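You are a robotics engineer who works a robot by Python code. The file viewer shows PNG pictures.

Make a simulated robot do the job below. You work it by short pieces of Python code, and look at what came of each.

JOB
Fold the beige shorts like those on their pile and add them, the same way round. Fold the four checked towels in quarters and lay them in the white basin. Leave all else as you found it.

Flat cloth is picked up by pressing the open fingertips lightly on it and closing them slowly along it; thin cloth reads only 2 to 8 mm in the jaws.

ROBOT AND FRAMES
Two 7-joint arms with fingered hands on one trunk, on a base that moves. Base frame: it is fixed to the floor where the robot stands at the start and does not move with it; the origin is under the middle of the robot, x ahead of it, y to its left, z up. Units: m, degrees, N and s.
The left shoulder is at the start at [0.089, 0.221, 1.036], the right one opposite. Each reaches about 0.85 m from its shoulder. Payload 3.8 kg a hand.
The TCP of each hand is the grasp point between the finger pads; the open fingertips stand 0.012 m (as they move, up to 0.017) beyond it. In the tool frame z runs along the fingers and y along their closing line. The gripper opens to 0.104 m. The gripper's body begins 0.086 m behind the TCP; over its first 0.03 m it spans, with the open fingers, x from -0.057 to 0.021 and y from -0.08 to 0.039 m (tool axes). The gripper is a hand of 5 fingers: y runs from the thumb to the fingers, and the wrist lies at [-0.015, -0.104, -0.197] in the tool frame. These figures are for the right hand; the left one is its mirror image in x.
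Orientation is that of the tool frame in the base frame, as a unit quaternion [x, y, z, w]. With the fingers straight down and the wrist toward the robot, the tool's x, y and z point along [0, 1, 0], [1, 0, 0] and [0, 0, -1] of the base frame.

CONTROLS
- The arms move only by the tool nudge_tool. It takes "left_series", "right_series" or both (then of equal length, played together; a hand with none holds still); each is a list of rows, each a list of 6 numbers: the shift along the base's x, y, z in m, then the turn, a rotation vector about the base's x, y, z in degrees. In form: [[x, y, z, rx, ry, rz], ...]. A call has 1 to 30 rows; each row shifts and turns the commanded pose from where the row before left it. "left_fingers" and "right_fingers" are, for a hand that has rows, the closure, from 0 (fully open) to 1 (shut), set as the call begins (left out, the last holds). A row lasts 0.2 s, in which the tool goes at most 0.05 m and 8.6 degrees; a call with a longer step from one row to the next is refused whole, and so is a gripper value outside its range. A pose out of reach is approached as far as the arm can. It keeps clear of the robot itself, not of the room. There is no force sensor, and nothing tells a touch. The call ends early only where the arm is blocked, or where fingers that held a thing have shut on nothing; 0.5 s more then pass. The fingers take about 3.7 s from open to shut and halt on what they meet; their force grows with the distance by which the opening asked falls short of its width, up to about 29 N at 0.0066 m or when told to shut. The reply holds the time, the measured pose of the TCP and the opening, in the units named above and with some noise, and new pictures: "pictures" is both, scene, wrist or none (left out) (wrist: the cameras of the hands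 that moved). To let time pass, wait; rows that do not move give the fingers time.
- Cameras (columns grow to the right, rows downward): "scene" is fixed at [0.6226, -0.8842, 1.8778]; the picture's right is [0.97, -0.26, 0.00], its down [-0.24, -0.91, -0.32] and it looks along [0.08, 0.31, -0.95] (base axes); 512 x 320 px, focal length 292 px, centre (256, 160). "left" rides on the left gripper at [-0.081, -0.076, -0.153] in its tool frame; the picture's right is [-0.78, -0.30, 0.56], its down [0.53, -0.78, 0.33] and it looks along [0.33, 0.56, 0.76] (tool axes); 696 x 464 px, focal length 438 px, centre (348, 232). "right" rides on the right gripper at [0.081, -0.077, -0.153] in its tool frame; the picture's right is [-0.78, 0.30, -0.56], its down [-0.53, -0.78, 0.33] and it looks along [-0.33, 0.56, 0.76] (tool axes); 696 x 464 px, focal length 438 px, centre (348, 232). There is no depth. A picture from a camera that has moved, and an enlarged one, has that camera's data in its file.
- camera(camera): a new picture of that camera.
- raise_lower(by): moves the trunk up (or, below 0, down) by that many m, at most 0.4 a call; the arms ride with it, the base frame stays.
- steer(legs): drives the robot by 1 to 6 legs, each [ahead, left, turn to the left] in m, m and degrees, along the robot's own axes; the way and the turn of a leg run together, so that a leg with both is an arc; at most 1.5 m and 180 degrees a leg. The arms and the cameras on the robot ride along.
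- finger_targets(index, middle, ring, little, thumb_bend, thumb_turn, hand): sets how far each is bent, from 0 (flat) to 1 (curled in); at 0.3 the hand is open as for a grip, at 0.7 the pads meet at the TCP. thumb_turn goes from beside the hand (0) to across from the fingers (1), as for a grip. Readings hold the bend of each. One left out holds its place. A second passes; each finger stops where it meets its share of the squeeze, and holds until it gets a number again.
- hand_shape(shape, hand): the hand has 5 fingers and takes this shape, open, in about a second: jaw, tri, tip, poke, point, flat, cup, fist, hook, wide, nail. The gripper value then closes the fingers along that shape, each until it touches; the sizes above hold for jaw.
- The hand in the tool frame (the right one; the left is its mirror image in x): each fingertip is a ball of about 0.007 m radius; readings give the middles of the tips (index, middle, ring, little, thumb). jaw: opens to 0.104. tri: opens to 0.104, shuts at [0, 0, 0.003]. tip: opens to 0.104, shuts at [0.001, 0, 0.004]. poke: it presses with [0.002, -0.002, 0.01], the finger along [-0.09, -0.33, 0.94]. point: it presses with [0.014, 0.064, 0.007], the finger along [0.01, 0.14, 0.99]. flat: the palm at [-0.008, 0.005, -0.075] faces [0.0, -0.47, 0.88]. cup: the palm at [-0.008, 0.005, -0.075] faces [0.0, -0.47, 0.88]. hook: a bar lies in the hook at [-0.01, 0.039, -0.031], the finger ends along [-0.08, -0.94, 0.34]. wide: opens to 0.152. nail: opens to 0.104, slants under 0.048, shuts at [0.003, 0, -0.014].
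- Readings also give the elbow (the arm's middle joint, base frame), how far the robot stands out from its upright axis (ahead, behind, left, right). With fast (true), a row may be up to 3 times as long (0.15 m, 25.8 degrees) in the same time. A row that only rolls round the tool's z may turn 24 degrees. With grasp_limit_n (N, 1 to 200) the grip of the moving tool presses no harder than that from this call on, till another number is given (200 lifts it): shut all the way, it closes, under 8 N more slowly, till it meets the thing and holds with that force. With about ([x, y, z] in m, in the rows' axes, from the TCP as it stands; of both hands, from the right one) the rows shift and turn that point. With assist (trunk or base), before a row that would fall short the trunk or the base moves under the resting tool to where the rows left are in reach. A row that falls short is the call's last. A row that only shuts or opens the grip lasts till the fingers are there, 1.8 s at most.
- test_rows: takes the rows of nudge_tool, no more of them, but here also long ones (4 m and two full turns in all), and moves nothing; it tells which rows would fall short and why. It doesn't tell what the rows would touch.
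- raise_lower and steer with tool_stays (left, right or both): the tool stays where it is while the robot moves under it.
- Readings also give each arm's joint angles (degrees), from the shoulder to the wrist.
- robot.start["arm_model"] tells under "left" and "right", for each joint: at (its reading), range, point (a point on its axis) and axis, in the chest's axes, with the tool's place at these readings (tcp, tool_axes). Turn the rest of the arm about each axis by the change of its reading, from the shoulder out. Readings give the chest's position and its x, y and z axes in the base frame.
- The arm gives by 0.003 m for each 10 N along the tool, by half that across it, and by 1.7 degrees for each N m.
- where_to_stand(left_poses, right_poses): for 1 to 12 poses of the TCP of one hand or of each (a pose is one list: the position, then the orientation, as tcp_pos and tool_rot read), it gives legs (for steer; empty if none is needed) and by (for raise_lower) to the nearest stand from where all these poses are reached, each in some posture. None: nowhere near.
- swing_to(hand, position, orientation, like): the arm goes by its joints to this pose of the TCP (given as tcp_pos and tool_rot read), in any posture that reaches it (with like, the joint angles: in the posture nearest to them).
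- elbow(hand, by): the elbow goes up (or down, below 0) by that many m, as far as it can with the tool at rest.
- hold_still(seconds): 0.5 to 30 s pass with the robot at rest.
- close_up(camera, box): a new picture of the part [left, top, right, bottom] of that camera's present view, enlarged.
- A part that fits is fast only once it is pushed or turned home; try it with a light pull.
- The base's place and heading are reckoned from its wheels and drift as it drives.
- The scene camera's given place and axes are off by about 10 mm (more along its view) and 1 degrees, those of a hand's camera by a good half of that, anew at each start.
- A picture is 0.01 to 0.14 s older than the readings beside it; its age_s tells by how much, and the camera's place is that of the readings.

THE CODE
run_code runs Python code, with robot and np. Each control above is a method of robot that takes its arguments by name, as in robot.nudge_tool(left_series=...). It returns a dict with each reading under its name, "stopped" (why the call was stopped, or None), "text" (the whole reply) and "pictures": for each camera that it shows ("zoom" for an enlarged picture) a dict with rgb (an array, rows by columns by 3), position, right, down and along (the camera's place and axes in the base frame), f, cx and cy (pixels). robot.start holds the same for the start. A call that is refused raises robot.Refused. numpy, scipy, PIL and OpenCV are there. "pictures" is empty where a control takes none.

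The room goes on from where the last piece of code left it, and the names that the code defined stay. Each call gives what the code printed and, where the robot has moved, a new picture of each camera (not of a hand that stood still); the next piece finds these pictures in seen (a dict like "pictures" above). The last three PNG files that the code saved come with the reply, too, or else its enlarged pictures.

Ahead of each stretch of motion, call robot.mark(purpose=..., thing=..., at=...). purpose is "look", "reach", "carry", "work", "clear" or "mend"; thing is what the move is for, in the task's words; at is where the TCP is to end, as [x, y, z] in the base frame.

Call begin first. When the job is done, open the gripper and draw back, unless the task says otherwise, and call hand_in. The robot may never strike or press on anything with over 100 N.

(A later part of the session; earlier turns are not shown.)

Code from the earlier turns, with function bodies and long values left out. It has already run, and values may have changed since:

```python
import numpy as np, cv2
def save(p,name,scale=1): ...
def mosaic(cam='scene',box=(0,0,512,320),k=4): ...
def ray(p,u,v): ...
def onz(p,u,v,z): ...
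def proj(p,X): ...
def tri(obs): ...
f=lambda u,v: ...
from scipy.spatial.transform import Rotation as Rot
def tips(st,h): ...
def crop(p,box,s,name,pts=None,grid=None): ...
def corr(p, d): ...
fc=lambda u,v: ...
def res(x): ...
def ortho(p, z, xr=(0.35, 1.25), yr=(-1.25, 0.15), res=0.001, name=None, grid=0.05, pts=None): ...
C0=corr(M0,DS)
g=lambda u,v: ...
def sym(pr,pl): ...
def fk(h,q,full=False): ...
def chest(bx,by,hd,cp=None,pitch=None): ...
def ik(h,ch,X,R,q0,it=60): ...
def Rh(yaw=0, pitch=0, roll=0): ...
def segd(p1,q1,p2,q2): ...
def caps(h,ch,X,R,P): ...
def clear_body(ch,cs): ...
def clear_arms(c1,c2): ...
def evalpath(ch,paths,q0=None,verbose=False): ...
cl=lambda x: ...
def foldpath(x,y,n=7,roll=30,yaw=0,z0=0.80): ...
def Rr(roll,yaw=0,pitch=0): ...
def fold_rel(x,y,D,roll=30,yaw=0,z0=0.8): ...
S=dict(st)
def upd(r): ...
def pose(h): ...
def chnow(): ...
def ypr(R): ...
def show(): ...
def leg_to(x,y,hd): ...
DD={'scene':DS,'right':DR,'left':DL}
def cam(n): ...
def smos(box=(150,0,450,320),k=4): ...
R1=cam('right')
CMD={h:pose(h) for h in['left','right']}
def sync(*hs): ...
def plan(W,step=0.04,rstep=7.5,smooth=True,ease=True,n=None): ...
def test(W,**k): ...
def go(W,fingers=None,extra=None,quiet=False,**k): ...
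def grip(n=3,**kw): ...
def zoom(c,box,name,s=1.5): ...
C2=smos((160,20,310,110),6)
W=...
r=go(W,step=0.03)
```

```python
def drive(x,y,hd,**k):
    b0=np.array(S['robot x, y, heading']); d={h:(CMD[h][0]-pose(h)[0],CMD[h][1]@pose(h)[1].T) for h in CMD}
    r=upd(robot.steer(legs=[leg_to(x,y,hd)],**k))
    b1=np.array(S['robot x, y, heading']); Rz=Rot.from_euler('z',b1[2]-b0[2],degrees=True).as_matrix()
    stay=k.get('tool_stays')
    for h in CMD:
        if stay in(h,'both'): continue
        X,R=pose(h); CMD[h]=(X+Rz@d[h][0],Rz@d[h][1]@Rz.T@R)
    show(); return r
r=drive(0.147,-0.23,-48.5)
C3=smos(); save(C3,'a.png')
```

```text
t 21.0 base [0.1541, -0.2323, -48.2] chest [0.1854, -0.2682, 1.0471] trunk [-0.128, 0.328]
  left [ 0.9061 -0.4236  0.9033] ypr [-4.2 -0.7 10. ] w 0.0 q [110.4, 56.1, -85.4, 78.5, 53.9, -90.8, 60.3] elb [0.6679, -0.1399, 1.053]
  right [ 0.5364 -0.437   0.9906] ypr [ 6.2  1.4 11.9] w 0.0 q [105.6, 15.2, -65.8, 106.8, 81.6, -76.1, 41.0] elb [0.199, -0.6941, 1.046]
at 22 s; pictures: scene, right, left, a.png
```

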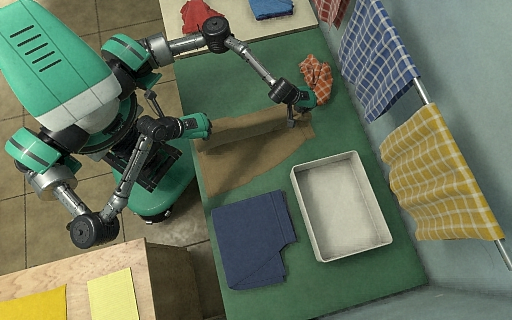

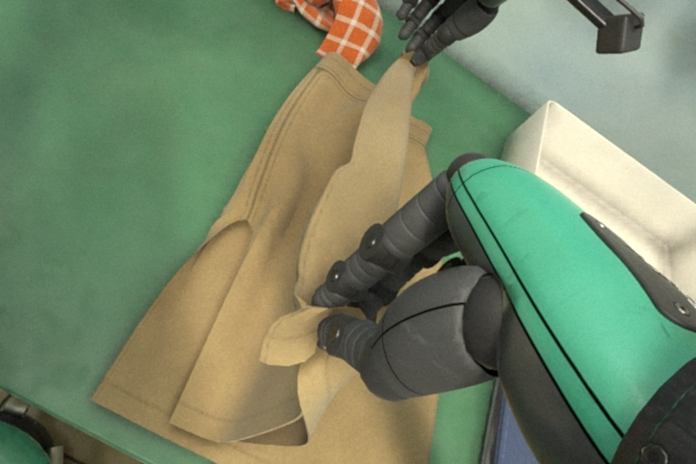

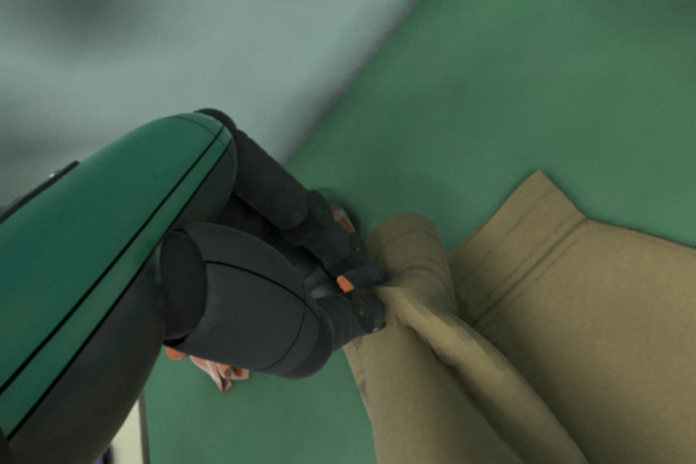

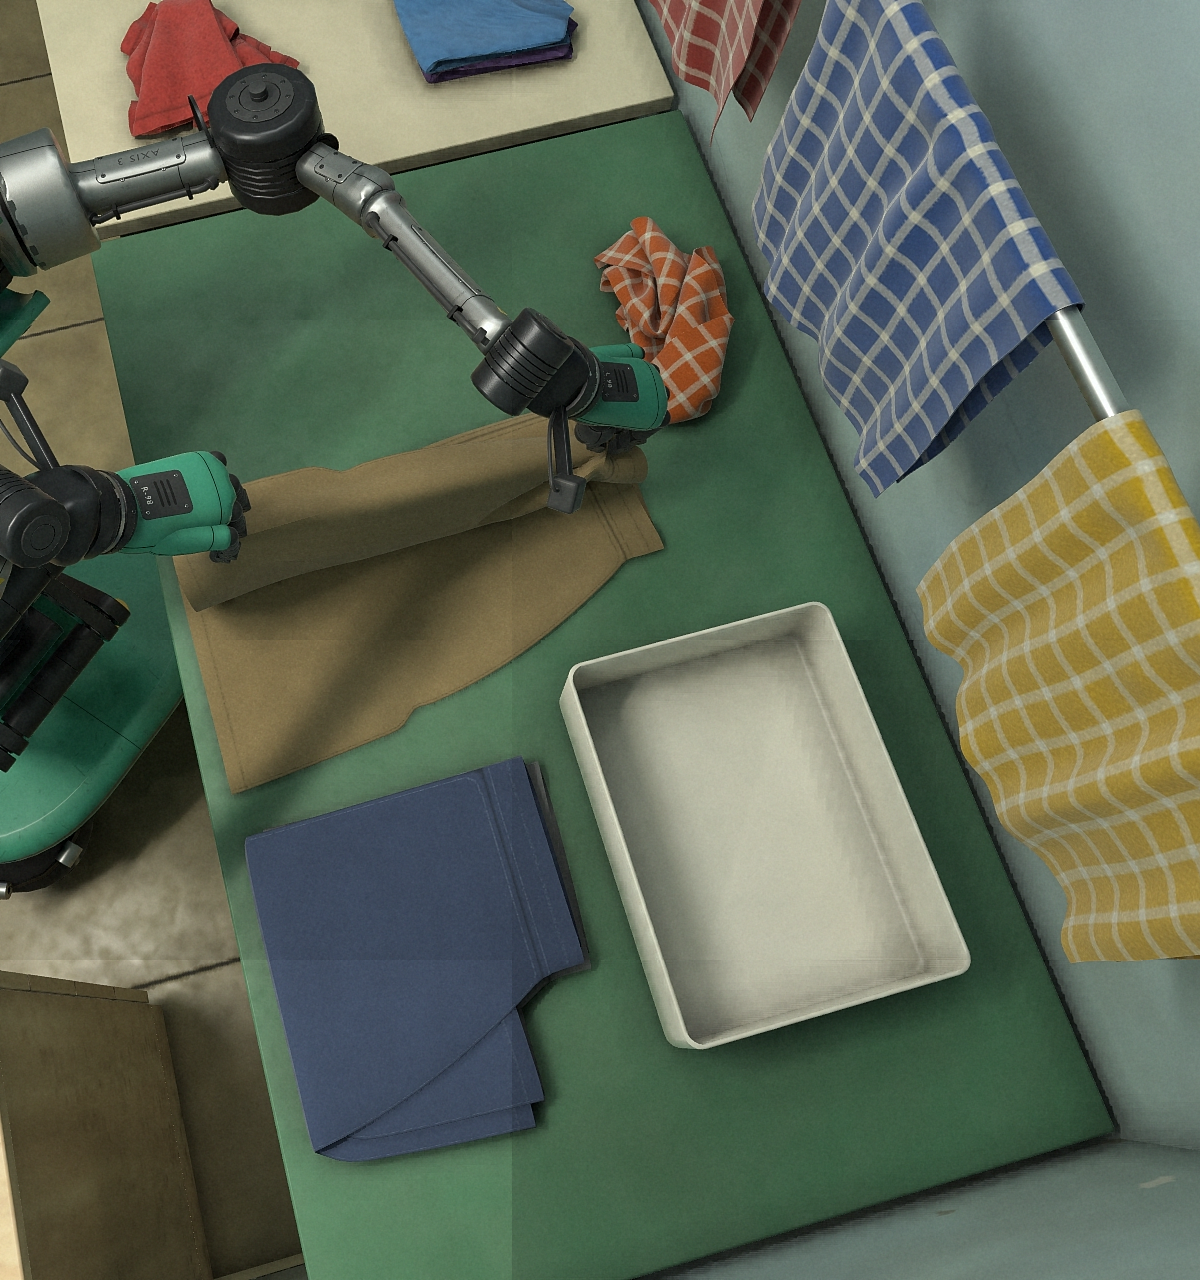

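```python
L3=cam('left');R3=cam('right')
print('waist corner map',onz(C3,663,549,0.79).round(3),'left cam',onz(L3,540,170,0.79).round(3), 'seam',onz(C3,627,561,0.79).round(3),onz(L3,585,218,0.79).round(3))
print('basin',tri([(C0,1171,667),(R3,551,101)]))
for pl,yl,pr in [(35,-25,60),(42,-30,60),(35,-15,70),(30,-15,50)]:
    W={'left':[([0.906,-0.45,0.872],Rr((10+pl)/2,(yl-4)/2)),([0.906,-0.468,0.828],Rr(pl,yl))],
   'right':[([0.537,-0.52,0.93],Rr((12+pr)/2,3)),([0.537,-0.585,0.845],Rr(pr,0))]}
    print(pl,yl,pr,'cam',(W['left'][-1][0]+W['left'][-1][1]@np.array([-.081,-.076,-.153])).round(3)); test(W)
```

```text
waist corner map [ 0.958 -0.492  0.79 ] left cam [ 0.957 -0.502  0.79 ] seam [ 0.92  -0.495  0.79 ] [ 0.918 -0.503  0.79 ]
basin (array([ 0.8296002 , -0.58137149,  0.94516217]), array([0.0521, 0.0521]))
35 -25 60 cam [ 0.803 -0.59   0.93 ]
rows 8 | every row is in reach
{'err': 0.0, 'body': 0.097, 'arms': 0.172, 'elb': 50.863, 'zmin': 0.869, 'lim': 24.341}
42 -30 60 cam [ 0.8   -0.594  0.92 ]
rows 8 | every row is in reach
{'err': 0.0, 'body': 0.097, 'arms': 0.172, 'elb': 41.151, 'zmin': 0.869, 'lim': 23.891}
35 -15 70 cam [ 0.812 -0.604  0.92 ]
rows 9 | every row is in reach
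{'err': 0.0, 'body': 0.096, 'arms': 0.171, 'elb': 49.39, 'zmin': 0.851, 'lim': 22.752}
30 -15 50 cam [ 0.812 -0.595  0.931]
rows 7 | every row is in reach
{'err': 0.0, 'body': 0.098, 'arms': 0.172, 'elb': 55.249, 'zmin': 0.893, 'lim': 23.96}
at 22 s; pictures: scene
```

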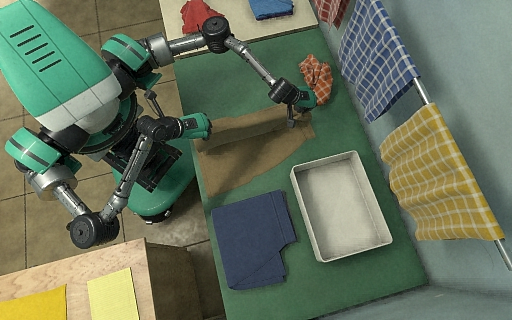

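```python
print('cab corner',tri([(C0,580,950),(R1,374,179)]),'bottom',tri([(C0,750,990),(R1,191,315)]))
W={'left':[([0.906,-0.452,0.872],Rr(26,-17)),([0.906,-0.472,0.828],Rr(42,-28))],
   'right':[([0.537,-0.52,0.93],Rr(34,3)),([0.537,-0.588,0.845],Rr(55,0))]}
rows,poses=plan(W); evalpath(chnow(),poses,{h:S[h+'_joint angles'] for h in['left','right']},verbose=True)
```

```text
cab corner (array([ 0.2368281 , -0.70935149,  0.77800204]), array([0.0037, 0.0037])) bottom (array([ 0.22896578, -0.71900436,  0.07883306]), array([0.0038, 0.0038]))
0 left [ 0.907 -0.429  0.899] [110.  54. -86.  76.  54. -91.  57.] 0.0 elbow [ 0.67 -0.15  1.05] body 0.298
0 right [ 0.536 -0.451  0.982] [104.  19. -67. 107.  84. -73.  40.] 0.0 elbow [ 0.19 -0.7   1.04] body 0.098
1 left [ 0.906 -0.438  0.889] [110.  50. -87.  71.  54. -91.  51.] 0.0 elbow [ 0.67 -0.17  1.05] body 0.292
1 right [ 0.537 -0.479  0.964] [ 98.  23. -65. 106.  88. -69.  35.] 0.0 elbow [ 0.16 -0.71  1.01] body 0.127
2 left [ 0.906 -0.447  0.879] [110.  46. -89.  67.  54. -91.  45.] 0.0 elbow [ 0.67 -0.19  1.05] body 0.286
2 right [ 0.537 -0.505  0.943] [ 92.  27. -64. 103.  92. -65.  30.] 0.0 elbow [ 0.14 -0.72  0.98] body 0.162
3 left [ 0.906 -0.455  0.867] [109.  41. -90.  61.  54. -91.  39.] 0.0 elbow [ 0.66 -0.21  1.05] body 0.278
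3 right [ 0.537 -0.53   0.92 ] [ 86.  29. -62.  99.  97. -63.  23.] 0.0 elbow [ 0.13 -0.72  0.96] body 0.2
4 left [ 0.906 -0.463  0.853] [108.  36. -92.  53.  54. -91.  33.] 0.0 elbow [ 0.65 -0.24  1.04] body 0.269
4 right [ 0.537 -0.554  0.892] [ 79.  29. -57.  94. 101. -64.  17.] 0.0 elbow [ 0.12 -0.71  0.93] body 0.242
5 left [ 0.906 -0.469  0.837] [105.  30. -91.  45.  52. -91.  25.] 0.0 elbow [ 0.64 -0.27  1.03] body 0.258
5 right [ 0.537 -0.577  0.862] [ 71.  27. -52.  87. 104. -67.  10.] 0.0 elbow [ 0.12 -0.69  0.9 ] body 0.255
6 left [ 0.906 -0.472  0.828] [104.  27. -89.  39.  50. -90.  21.] 0.0 elbow [ 0.64 -0.29  1.03] body 0.252
6 right [ 0.537 -0.588  0.845] [ 68.  25. -48.  82. 104. -69.   7.] 0.0 elbow [ 0.12 -0.68  0.88] body 0.248
at 22 s; pictures: none, as the robot has not moved
```

```python
W={'left':[([0.906,-0.450,0.875],Rr(24,-16)),([0.906,-0.468,0.838],Rr(38,-26))],
   'right':[([0.537,-0.515,0.935],Rr(28,3)),([0.537,-0.578,0.862],Rr(44,0))]}
r=go(W,step=0.03); show()
C4=smos((150,60,350,240),5); save(C4,'a.png',1.3)
ortho(C4,0.795,(0.42,1.02),(-0.72,-0.2),0.0007,name='b.png');
```

```text
left [ 0.9035 -0.4695  0.839 ] d(mm) [-2.5 -1.5  1. ] ypr [-20.8 -15.8  35.2] w 0.0 bend [0.68, 0.72, 0.72, 0.72, 0.69, 1.0]
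right [ 0.5384 -0.5804  0.8623] d(mm) [ 1.4 -2.4  0.3] ypr [-0.1  0.5 44.2] w 0.0 bend [0.7, 0.7, 0.72, 0.72, 0.68, 1.0]
t 23.9 base [0.1542, -0.2326, -48.2] chest [0.1853, -0.2697, 1.0461] trunk [-0.128, 0.328]
  left [ 0.9035 -0.4695  0.839 ] ypr [-20.8 -15.8  35.2] w 0.0 q [106.5, 32.0, -91.8, 48.0, 53.6, -90.7, 27.3] elb [0.6478, -0.262, 1.036]
  right [ 0.5384 -0.5804  0.8623] ypr [-0.1  0.5 44.2] w 0.0 q [77.4, 30.1, -58.1, 89.7, 102.1, -63.3, 12.0] elb [0.1121, -0.707, 0.9221]
at 24 s; pictures: scene, right, left, a.png, b.png
```

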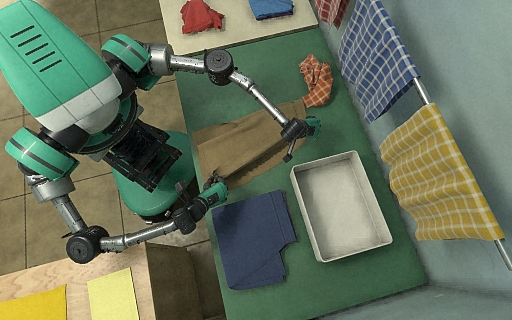

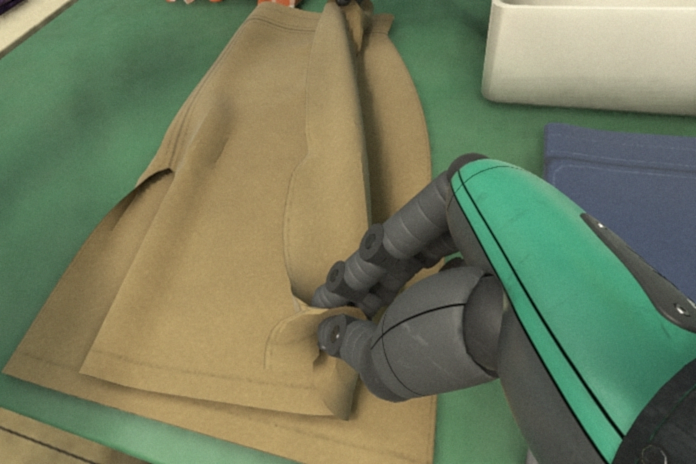

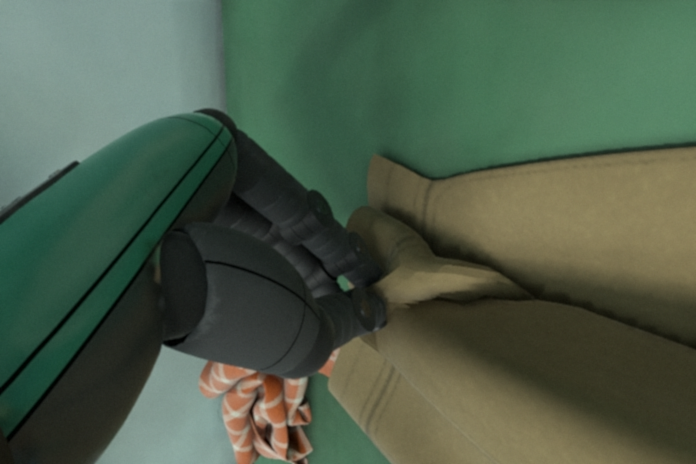

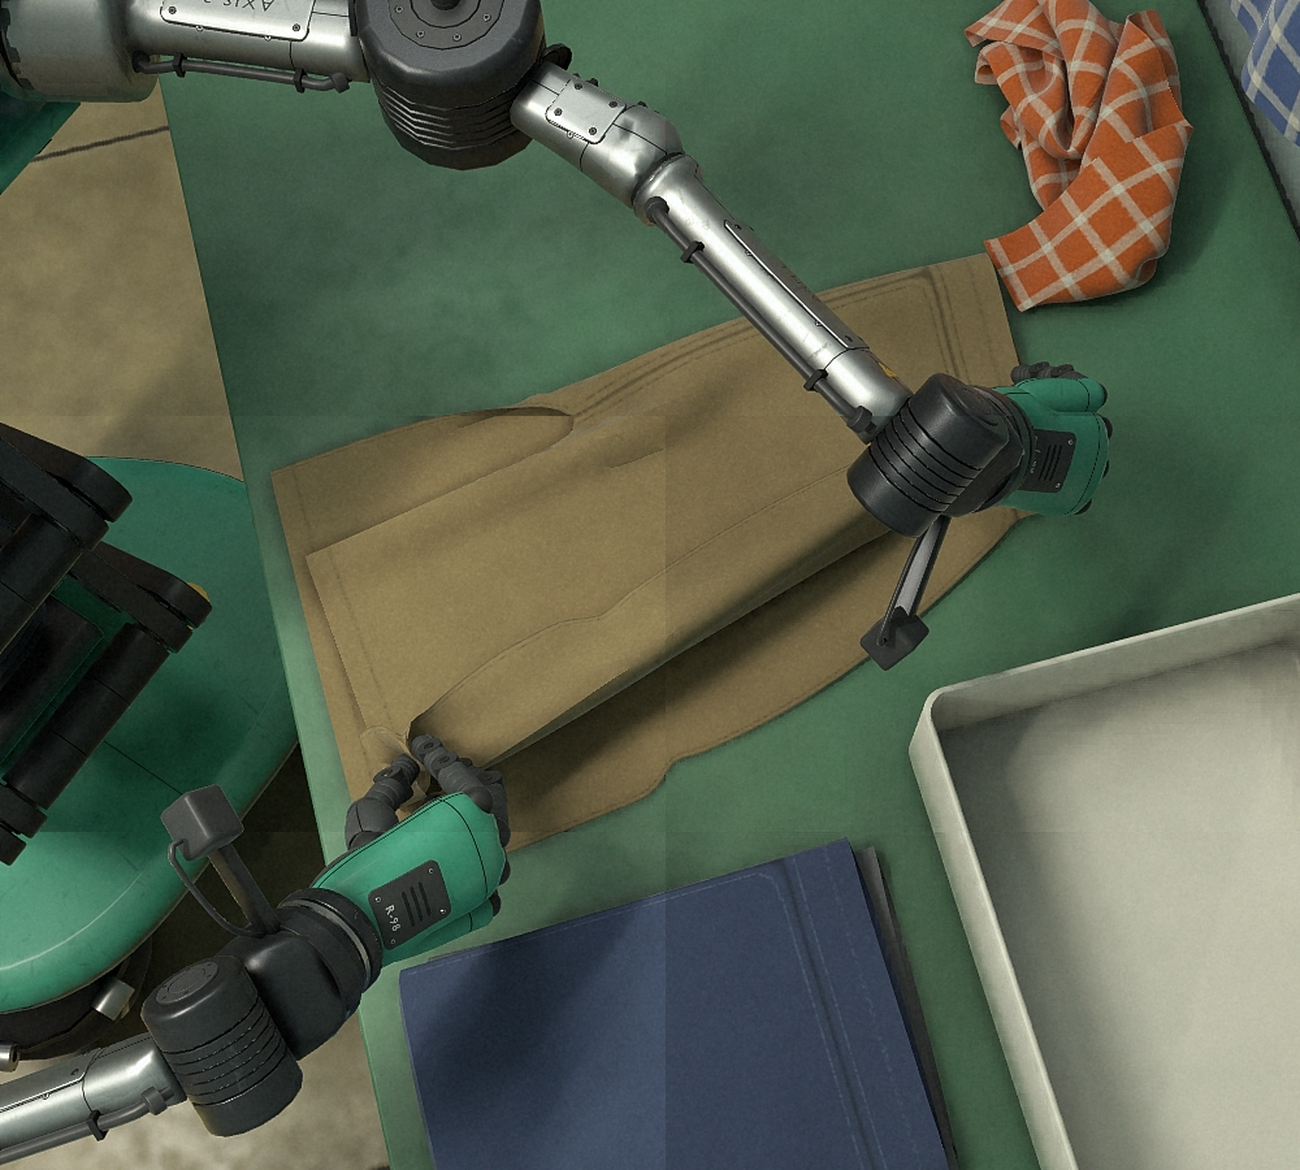

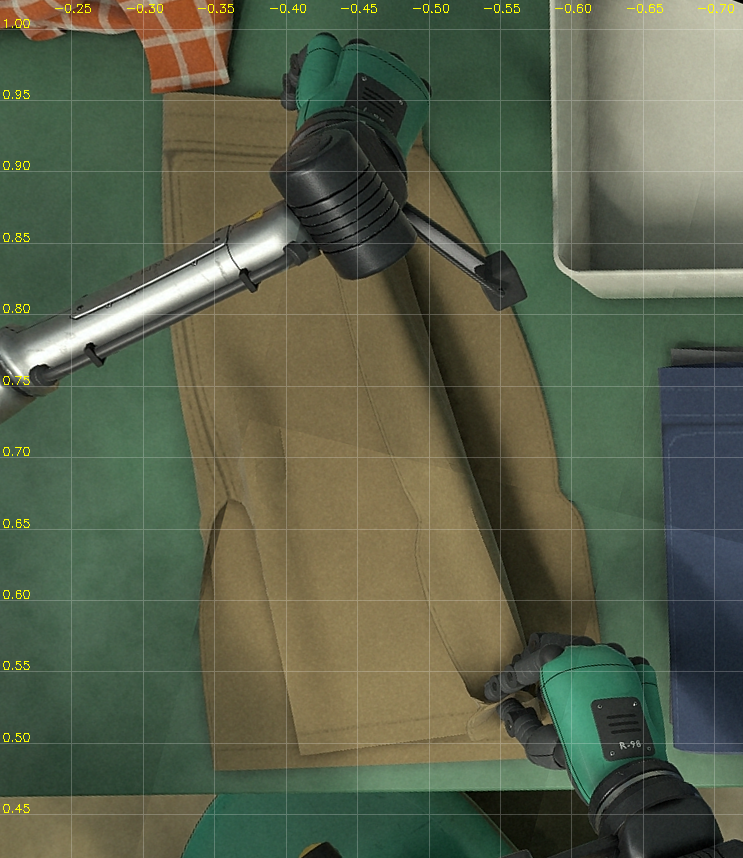

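```python
W={'left':[([0.902,-0.425,0.895],Rr(38,-24)),([0.898,-0.372,0.928],Rr(38,-22))],
   'right':[([0.533,-0.50,0.965],Rr(52,0)),([0.525,-0.395,1.025],Rr(58,0))]}
test(W)
robot.mark(purpose='mend',thing='beige shorts',at=[0.525,-0.395,1.025])
r=go(W,step=0.03); show()
C4=smos((150,60,350,240),5); save(C4,'a.png',1.3)
ortho(C4,0.79,(0.42,1.02),(-0.72,-0.2),0.0007,name='b.png');
```

```text
rows 8 | every row is in reach
{'err': 0.0, 'body': 0.117, 'arms': 0.148, 'elb': 49.886, 'zmin': 0.92, 'lim': 13.35}
left [ 0.8961 -0.373   0.9279] d(mm) [-1.9 -1.  -0.1] ypr [-17.7 -13.6  36.2] w 0.0 bend [0.68, 0.72, 0.72, 0.72, 0.69, 1.0]
right [ 0.5266 -0.3983  1.0244] d(mm) [ 1.6 -3.3 -0.6] ypr [ 0.   0.5 58.3] w 0.0 bend [0.7, 0.7, 0.72, 0.72, 0.68, 1.0]
t 26.5 base [0.1542, -0.2326, -48.2] chest [0.1852, -0.2696, 1.0464] trunk [-0.128, 0.328]
  left [ 0.8961 -0.373   0.9279] ypr [-17.7 -13.6  36.2] w 0.0 q [115.5, 52.3, -90.8, 74.0, 53.4, -102.5, 28.7] elb [0.6669, -0.158, 1.068]
  right [ 0.5266 -0.3983  1.0244] ypr [ 0.   0.5 58.3] w 0.0 q [87.3, 21.9, -57.6, 110.0, 98.2, -55.7, 52.3] elb [0.1608, -0.7041, 0.9601]
at 27 s; pictures: scene, right, left, a.png, b.png
```

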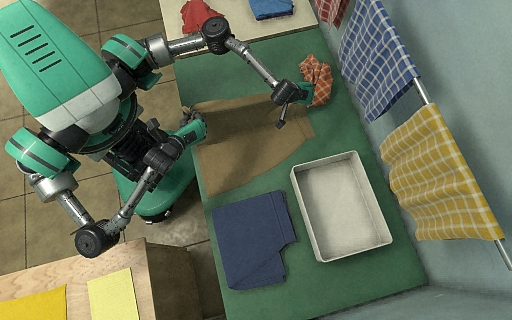

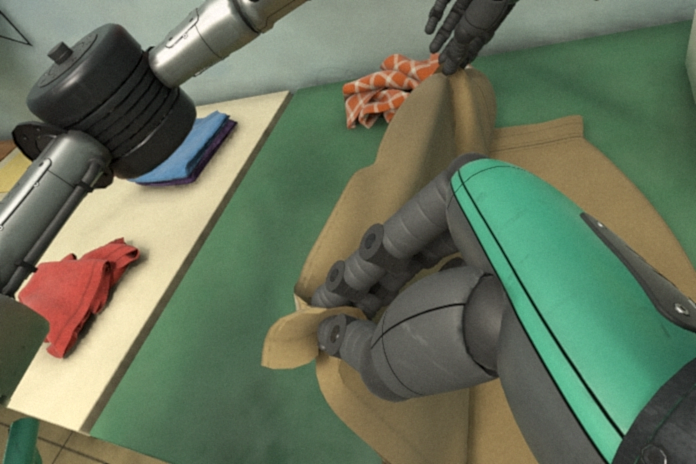

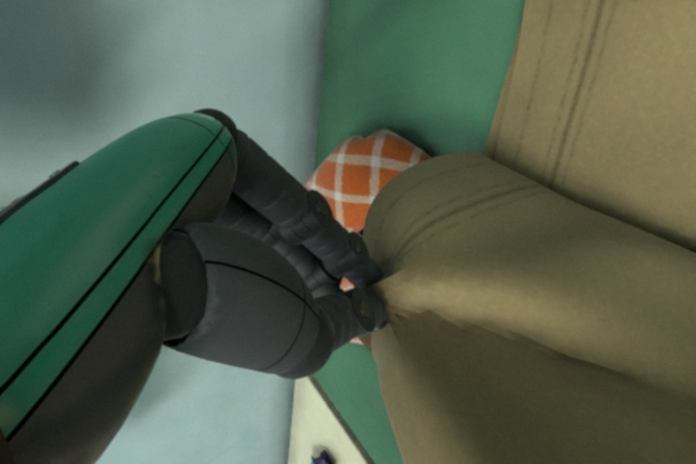

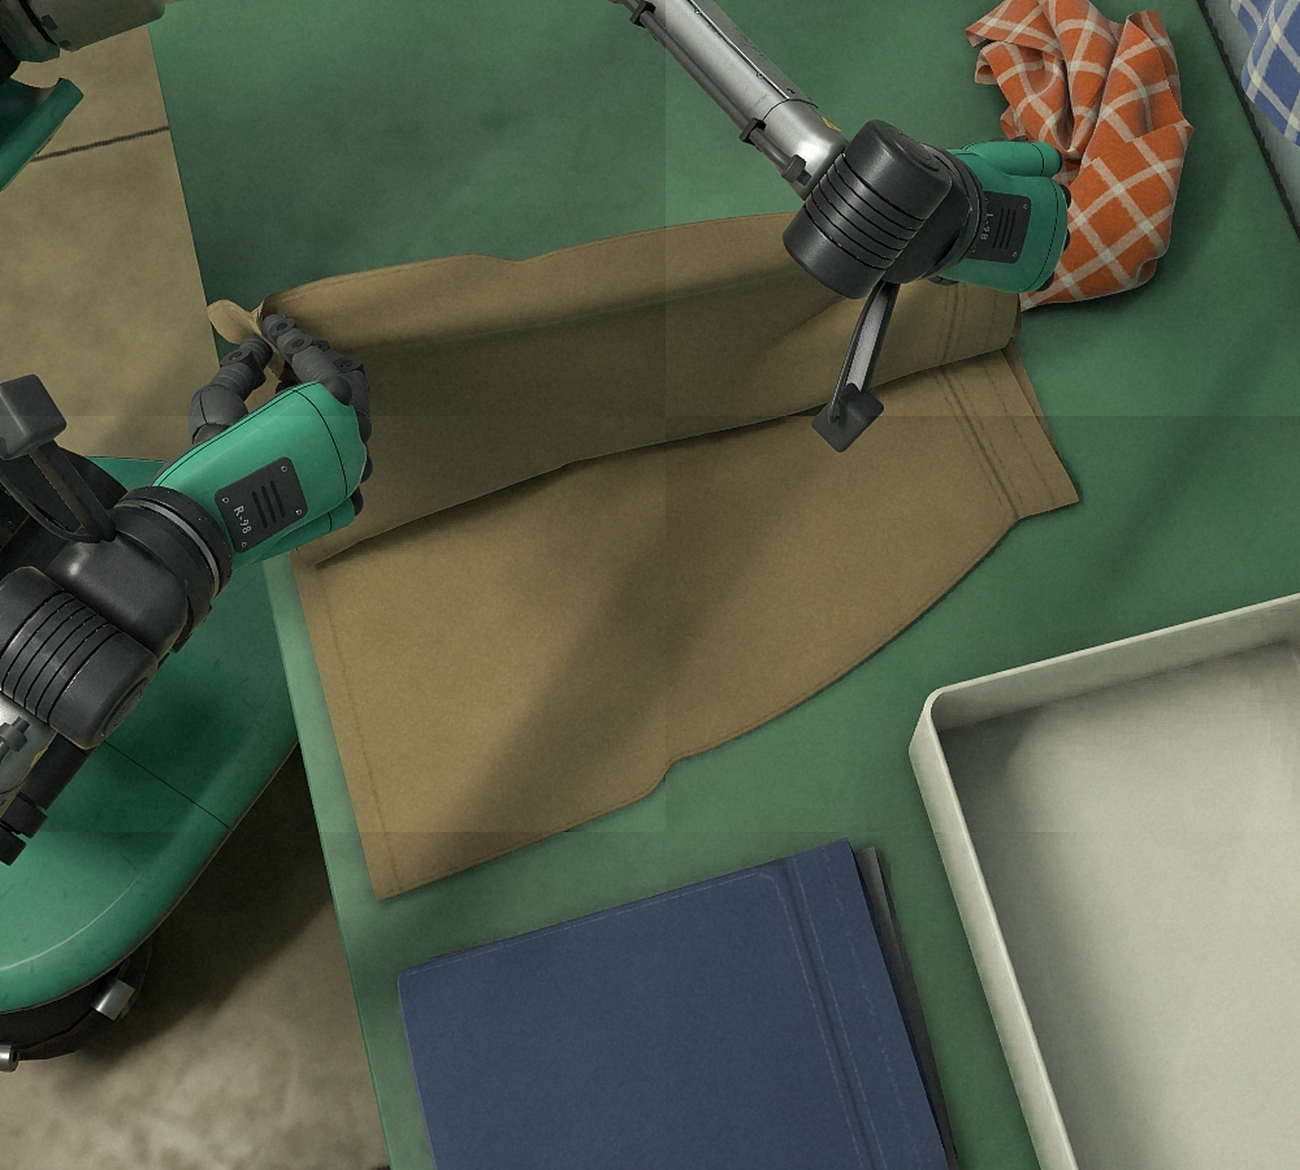

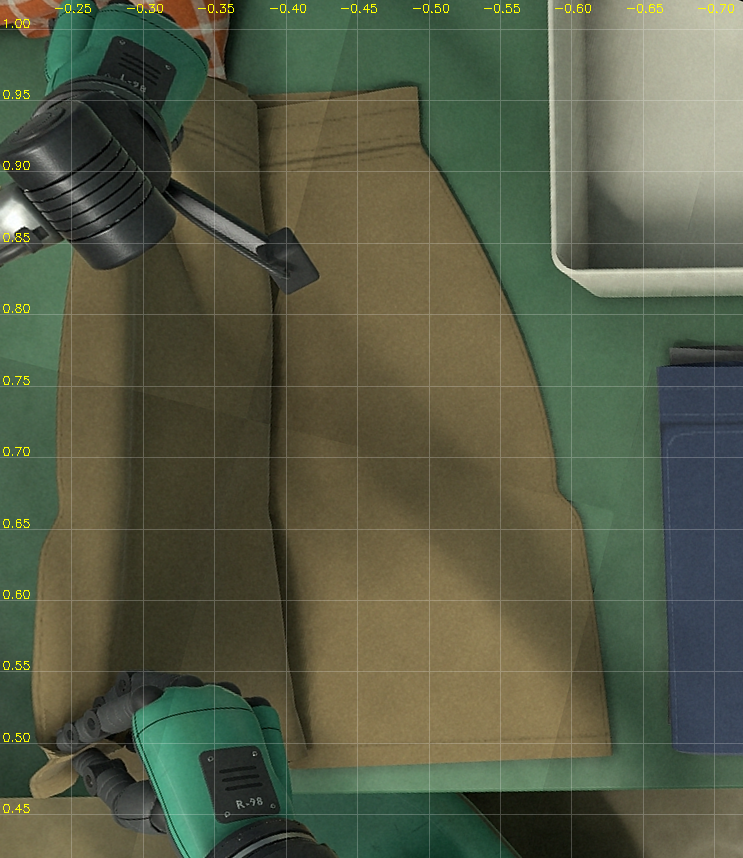

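```python
W={'left':[([0.896,-0.31,0.945],Rr(38,-22))],
   'right':[([0.52,-0.325,1.043],Rr(60,0))]}
test(W)
robot.mark(purpose='mend',thing='beige shorts',at=[0.52,-0.325,1.043])
r=go(W,step=0.025); show()
C4=smos((150,60,350,240),5); save(C4,'a.png',1.3)
ortho(C4,0.79,(0.42,1.02),(-0.72,-0.2),0.0007,name='b.png');
```

```text
rows 2 | every row is in reach
{'err': 0.0, 'body': 0.077, 'arms': 0.105, 'elb': 79.45, 'zmin': 0.968, 'lim': 11.264}
left [ 0.8941 -0.3116  0.9448] d(mm) [-1.9 -1.6 -0.2] ypr [-17.7 -13.6  36.2] w 0.0 bend [0.68, 0.72, 0.72, 0.72, 0.69, 1.0]
right [ 0.5228 -0.3289  1.0431] d(mm) [ 2.8 -3.9  0.1] ypr [-0.2  0.4 60.1] w 0.0 bend [0.7, 0.7, 0.72, 0.72, 0.68, 1.0]
t 28.8 base [0.1541, -0.2326, -48.2] chest [0.1854, -0.2693, 1.0473] trunk [-0.128, 0.328]
  left [ 0.8941 -0.3116  0.9448] ypr [-17.7 -13.6  36.2] w 0.0 q [117.2, 63.4, -89.2, 84.2, 53.1, -104.6, 26.1] elb [0.6629, -0.1011, 1.0669]
  right [ 0.5228 -0.3289  1.0431] ypr [-0.2  0.4 60.1] w 0.0 q [91.5, 16.1, -61.5, 114.1, 90.5, -51.0, 66.6] elb [0.1909, -0.6929, 0.978]
at 31 s; pictures: scene, right, left, a.png, b.png
```

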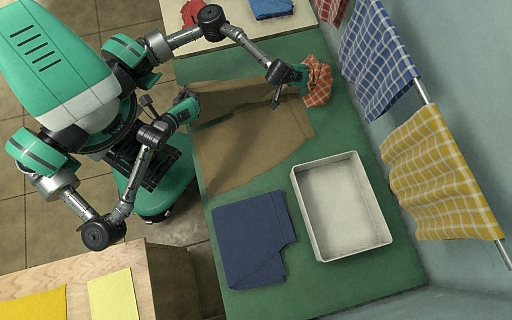

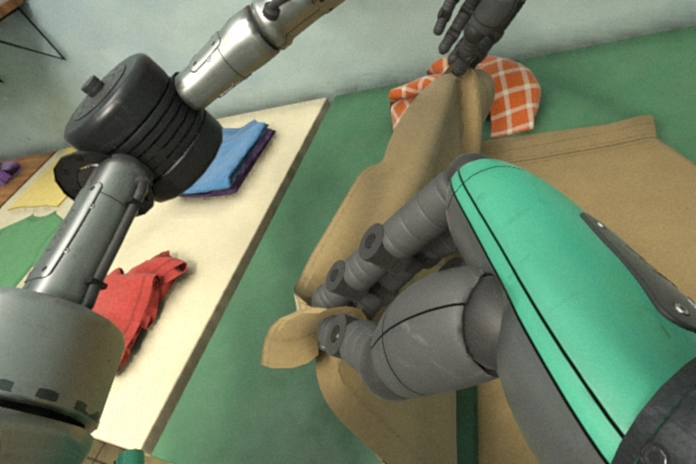

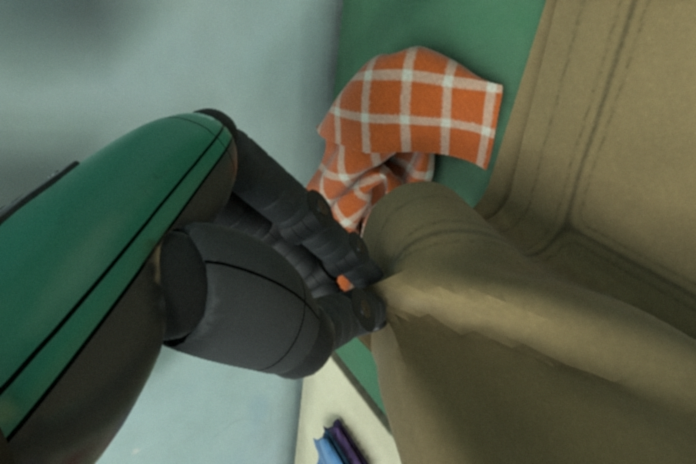

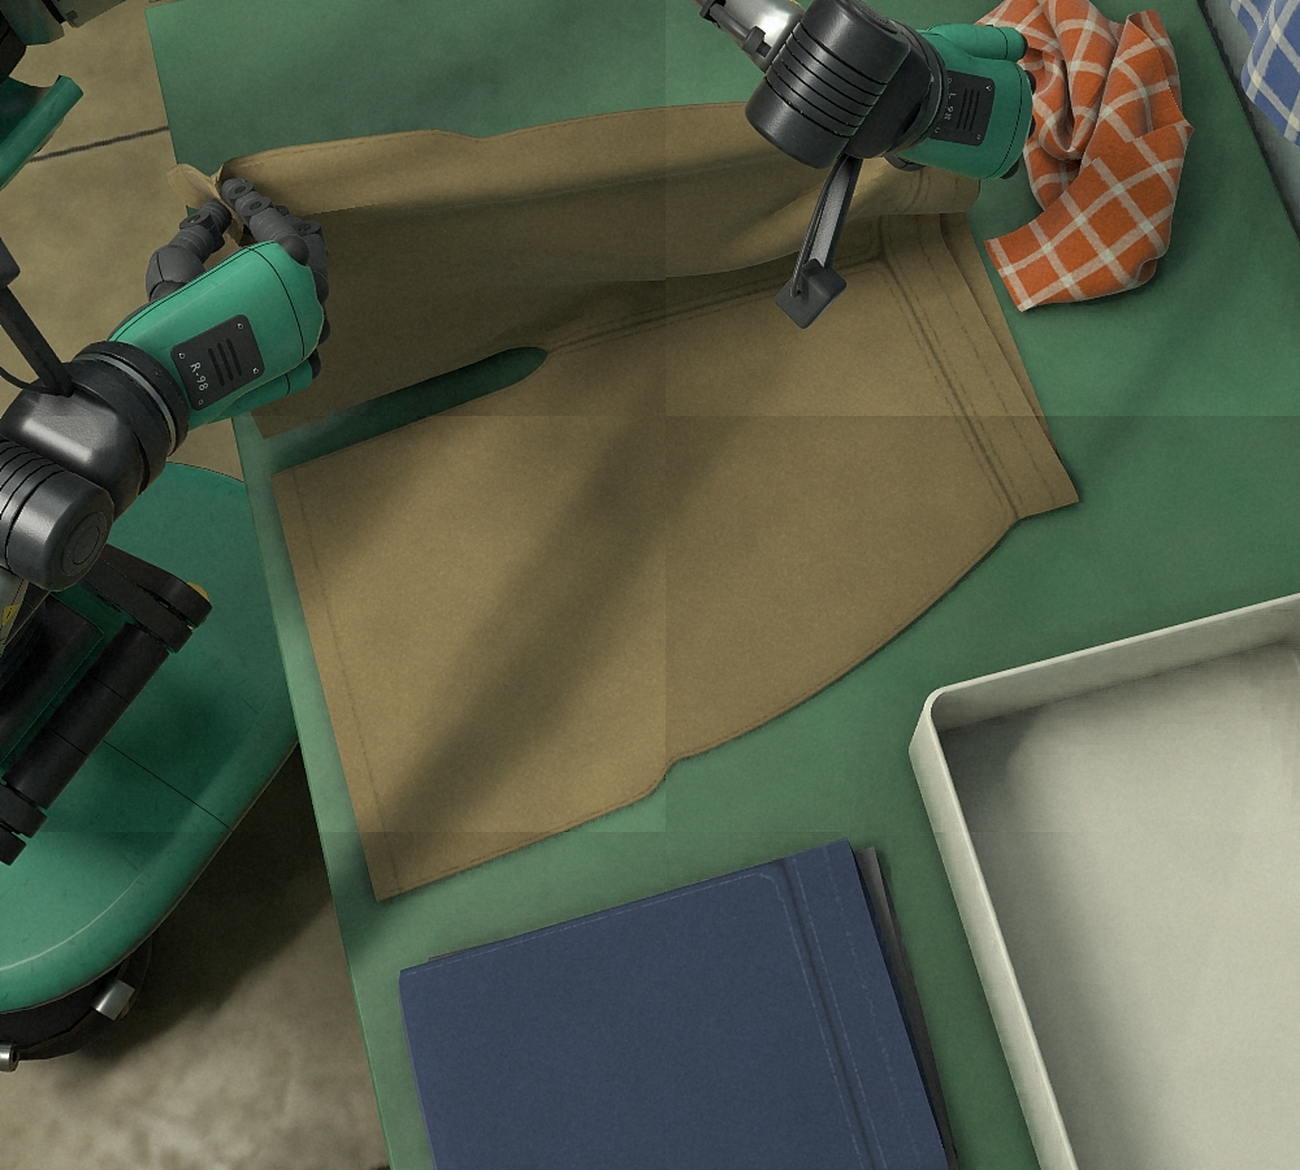

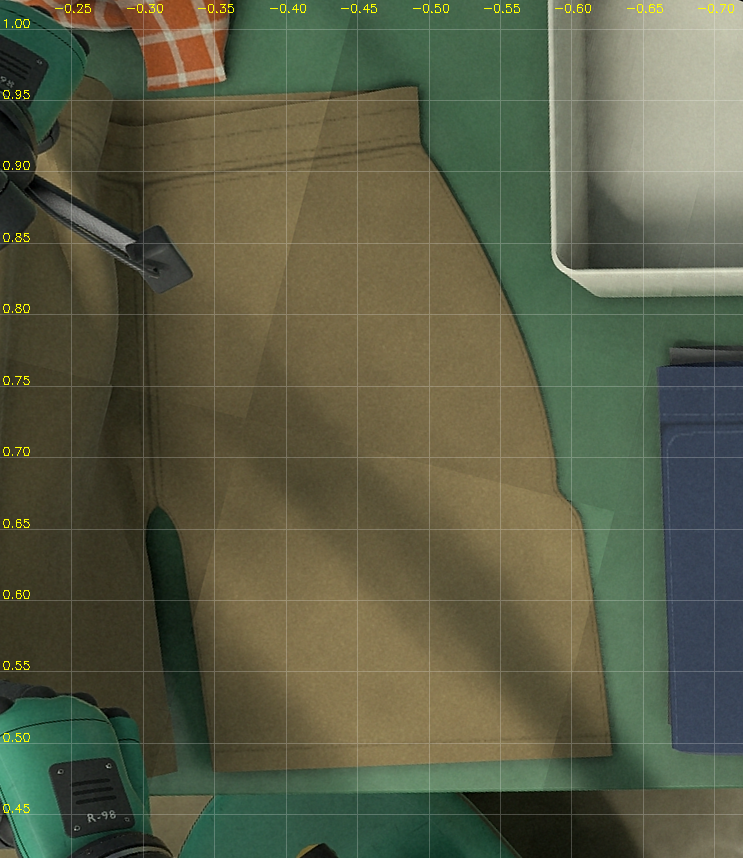

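```python
W={'left':[([0.897,-0.34,0.94],Rr(40,-22)),([0.90,-0.395,0.912],Rr(43,-24)),([0.902,-0.428,0.884],Rr(46,-26)),([0.903,-0.447,0.862],Rr(48,-27))],
   'right':[([0.522,-0.365,1.037],Rr(62,0)),([0.525,-0.435,0.998],Rr(66,0)),([0.528,-0.49,0.945],Rr(70,0)),([0.53,-0.52,0.90],Rr(72,0))]}
test(W)
rows,poses=plan(W); evalpath(chnow(),{h:poses[h][-2:] for h in poses},{h:S[h+'_joint angles'] for h in['left','right']},verbose=True)
print('cam',(W['left'][-1][0]+W['left'][-1][1]@np.array([-.081,-.076,-.153])).round(3))
```

```text
rows 8 | every row is in reach
{'err': 0.0, 'body': 0.088, 'arms': 0.116, 'elb': 44.353, 'zmin': 0.846, 'lim': 10.903}
0 left [ 0.903 -0.441  0.87 ] [109.  32. -94.  48.  52. -97.  21.] 0.0 elbow [ 0.65 -0.26  1.05] body 0.259
0 right [ 0.529 -0.511  0.916] [ 60.  22. -42.  95. 106. -66.  23.] 0.0 elbow [ 0.12 -0.66  0.85] body 0.232
1 left [ 0.903 -0.447  0.862] [108.  29. -95.  44.  52. -96.  20.] 0.0 elbow [ 0.64 -0.27  1.04] body 0.255
1 right [ 0.53 -0.52  0.9 ] [ 59.  21. -41.  92. 107. -67.  20.] 0.0 elbow [ 0.12 -0.66  0.85] body 0.228
cam [ 0.799 -0.586  0.936]
at 31 s; pictures: scene
```

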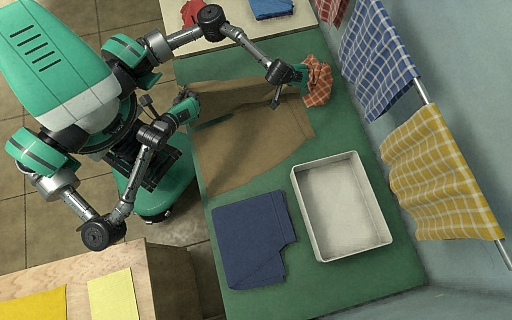

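```python
W={'left':[([0.897,-0.34,0.94],Rr(40,-22)),([0.90,-0.395,0.912],Rr(43,-24)),([0.902,-0.428,0.884],Rr(46,-26)),([0.903,-0.444,0.866],Rr(48,-27))],
   'right':[([0.522,-0.365,1.037],Rr(61,0)),([0.525,-0.435,0.998],Rr(63,0)),([0.528,-0.487,0.947],Rr(65,0)),([0.53,-0.512,0.91],Rr(66,0))]}
robot.mark(purpose='work',thing='beige shorts',at=[0.53,-0.52,0.90])
r=go(W,step=0.025); show()
C4=smos((150,60,350,240),5); save(C4,'a.png',1.3)
ortho(C4,0.795,(0.42,1.02),(-0.72,-0.2),0.0007,name='b.png');
```

```text
left [ 0.9016 -0.4454  0.8667] d(mm) [-1.4 -1.4  0.7] ypr [-18.6 -19.6  45.1] w 0.0 bend [0.68, 0.72, 0.72, 0.72, 0.69, 1.0]
right [ 0.5311 -0.5141  0.9098] d(mm) [ 1.1 -2.1 -0.2] ypr [-0.2  0.6 66.3] w 0.0 bend [0.7, 0.7, 0.72, 0.72, 0.68, 1.0]
t 33.1 base [0.1542, -0.2326, -48.2] chest [0.1853, -0.2696, 1.0467] trunk [-0.128, 0.328]
  left [ 0.9016 -0.4454  0.8667] ypr [-18.6 -19.6  45.1] w 0.0 q [108.8, 30.2, -94.5, 45.8, 51.7, -97.3, 20.3] elb [0.6439, -0.27, 1.046]
  right [ 0.5311 -0.5141  0.9098] ypr [-0.2  0.6 66.3] w 0.0 q [68.9, 28.1, -52.3, 95.5, 112.3, -59.1, 20.1] elb [0.1069, -0.6898, 0.8879]
at 33 s; pictures: scene, right, left, a.png, b.png
```

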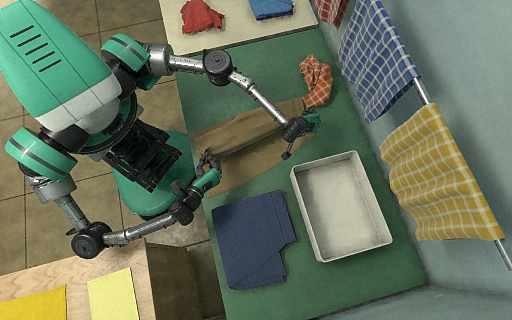

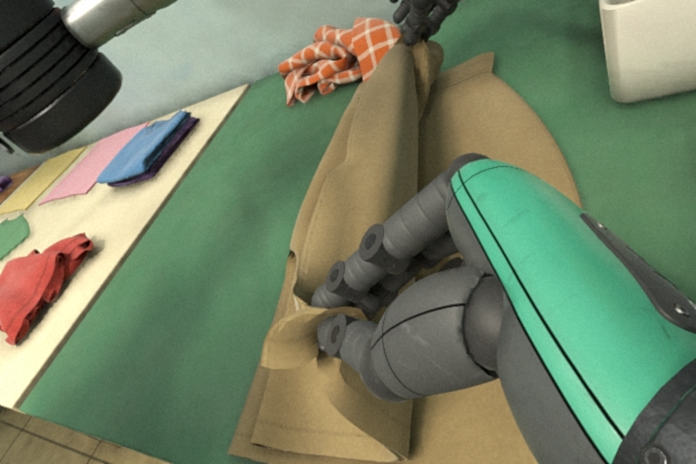

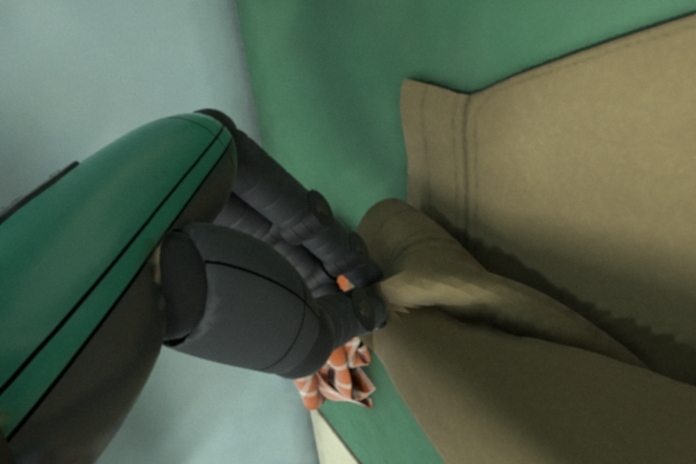

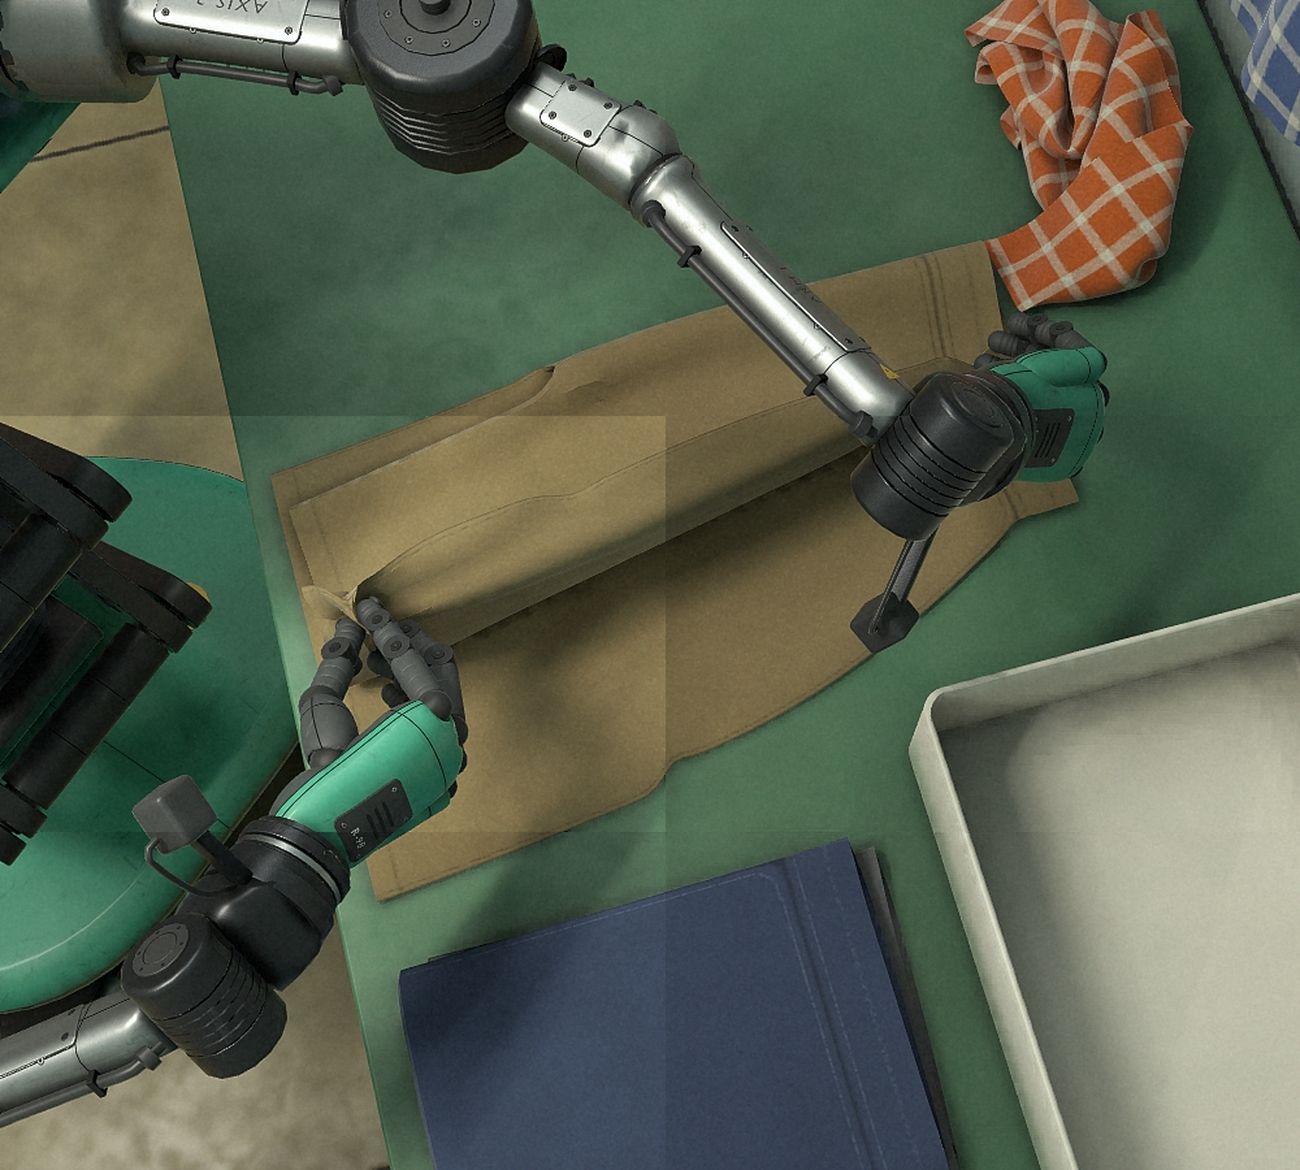

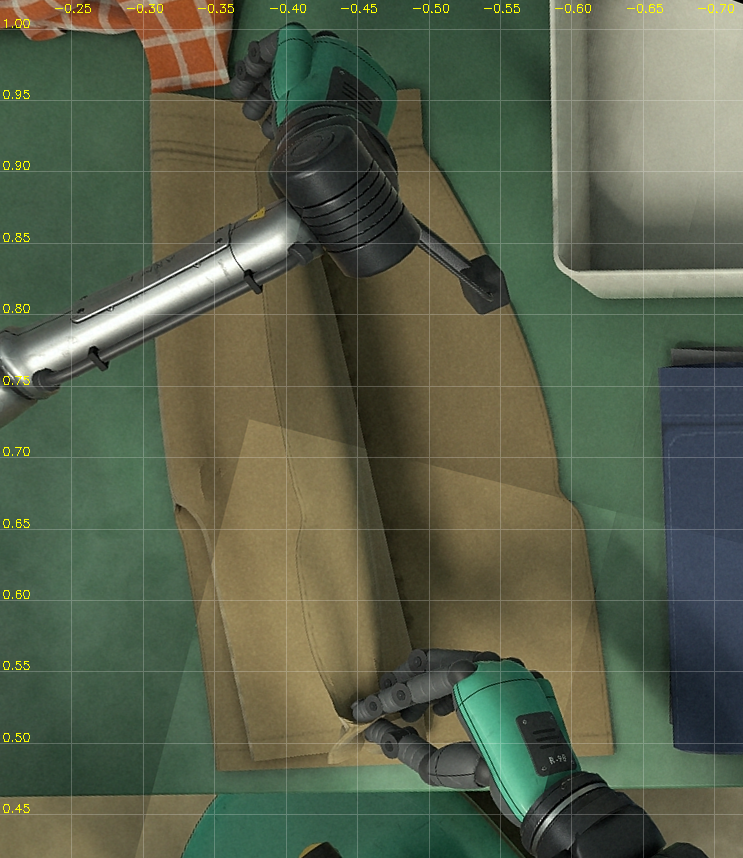

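```python
W={'left':[([0.904,-0.455,0.848],Rr(49,-27))],'right':[([0.53,-0.532,0.885],Rr(65,0))]}
print('cam',(W['left'][-1][0]+W['left'][-1][1]@np.array([-.081,-.076,-.153])).round(3))
r=go(W,step=0.015)
robot.mark(purpose='clear',thing='beige shorts',at=[0.53,-0.58,0.95])
r=grip(n=3,left=0.45,right=0.45); show()
C4=smos((150,60,350,240),5); save(C4,'a.png',1.3)
```

```text
cam [ 0.8   -0.595  0.92 ]
left [ 0.9028 -0.4565  0.8482] d(mm) [-1.2 -1.5  0.2] ypr [-18.6 -20.3  45.9] w 0.0 bend [0.68, 0.72, 0.72, 0.72, 0.69, 1.0]
right [ 0.5314 -0.5341  0.8849] d(mm) [ 1.4 -2.1 -0.1] ypr [-0.1  0.5 65.2] w 0.0 bend [0.7, 0.7, 0.72, 0.72, 0.68, 1.0]
left [ 0.9033 -0.4558  0.8484] d(mm) [-0.7 -0.8  0.4] w 0.0578 bend [0.48, 0.48, 0.48, 0.48, 0.48, 1.0] t 35.8
right [ 0.5309 -0.534   0.8855] d(mm) [ 0.9 -2.   0.5] w 0.0576 bend [0.48, 0.48, 0.48, 0.48, 0.48, 1.0] t 35.8
t 35.8 base [0.1542, -0.2326, -48.2] chest [0.1853, -0.2693, 1.0468] trunk [-0.128, 0.328]
  left [ 0.9033 -0.4558  0.8484] ypr [-18.6 -20.2  45.9] w 0.0578 q [106.6, 25.4, -94.7, 38.3, 51.1, -94.8, 18.5] elb [0.6329, -0.292, 1.036]
  right [ 0.5309 -0.534   0.8855] ypr [ 0.   0.3 65.1] w 0.0576 q [67.7, 28.0, -51.9, 91.4, 112.8, -61.4, 15.0] elb [0.1061, -0.688, 0.8829]
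at 36 s; pictures: scene, right, left, a.png
```

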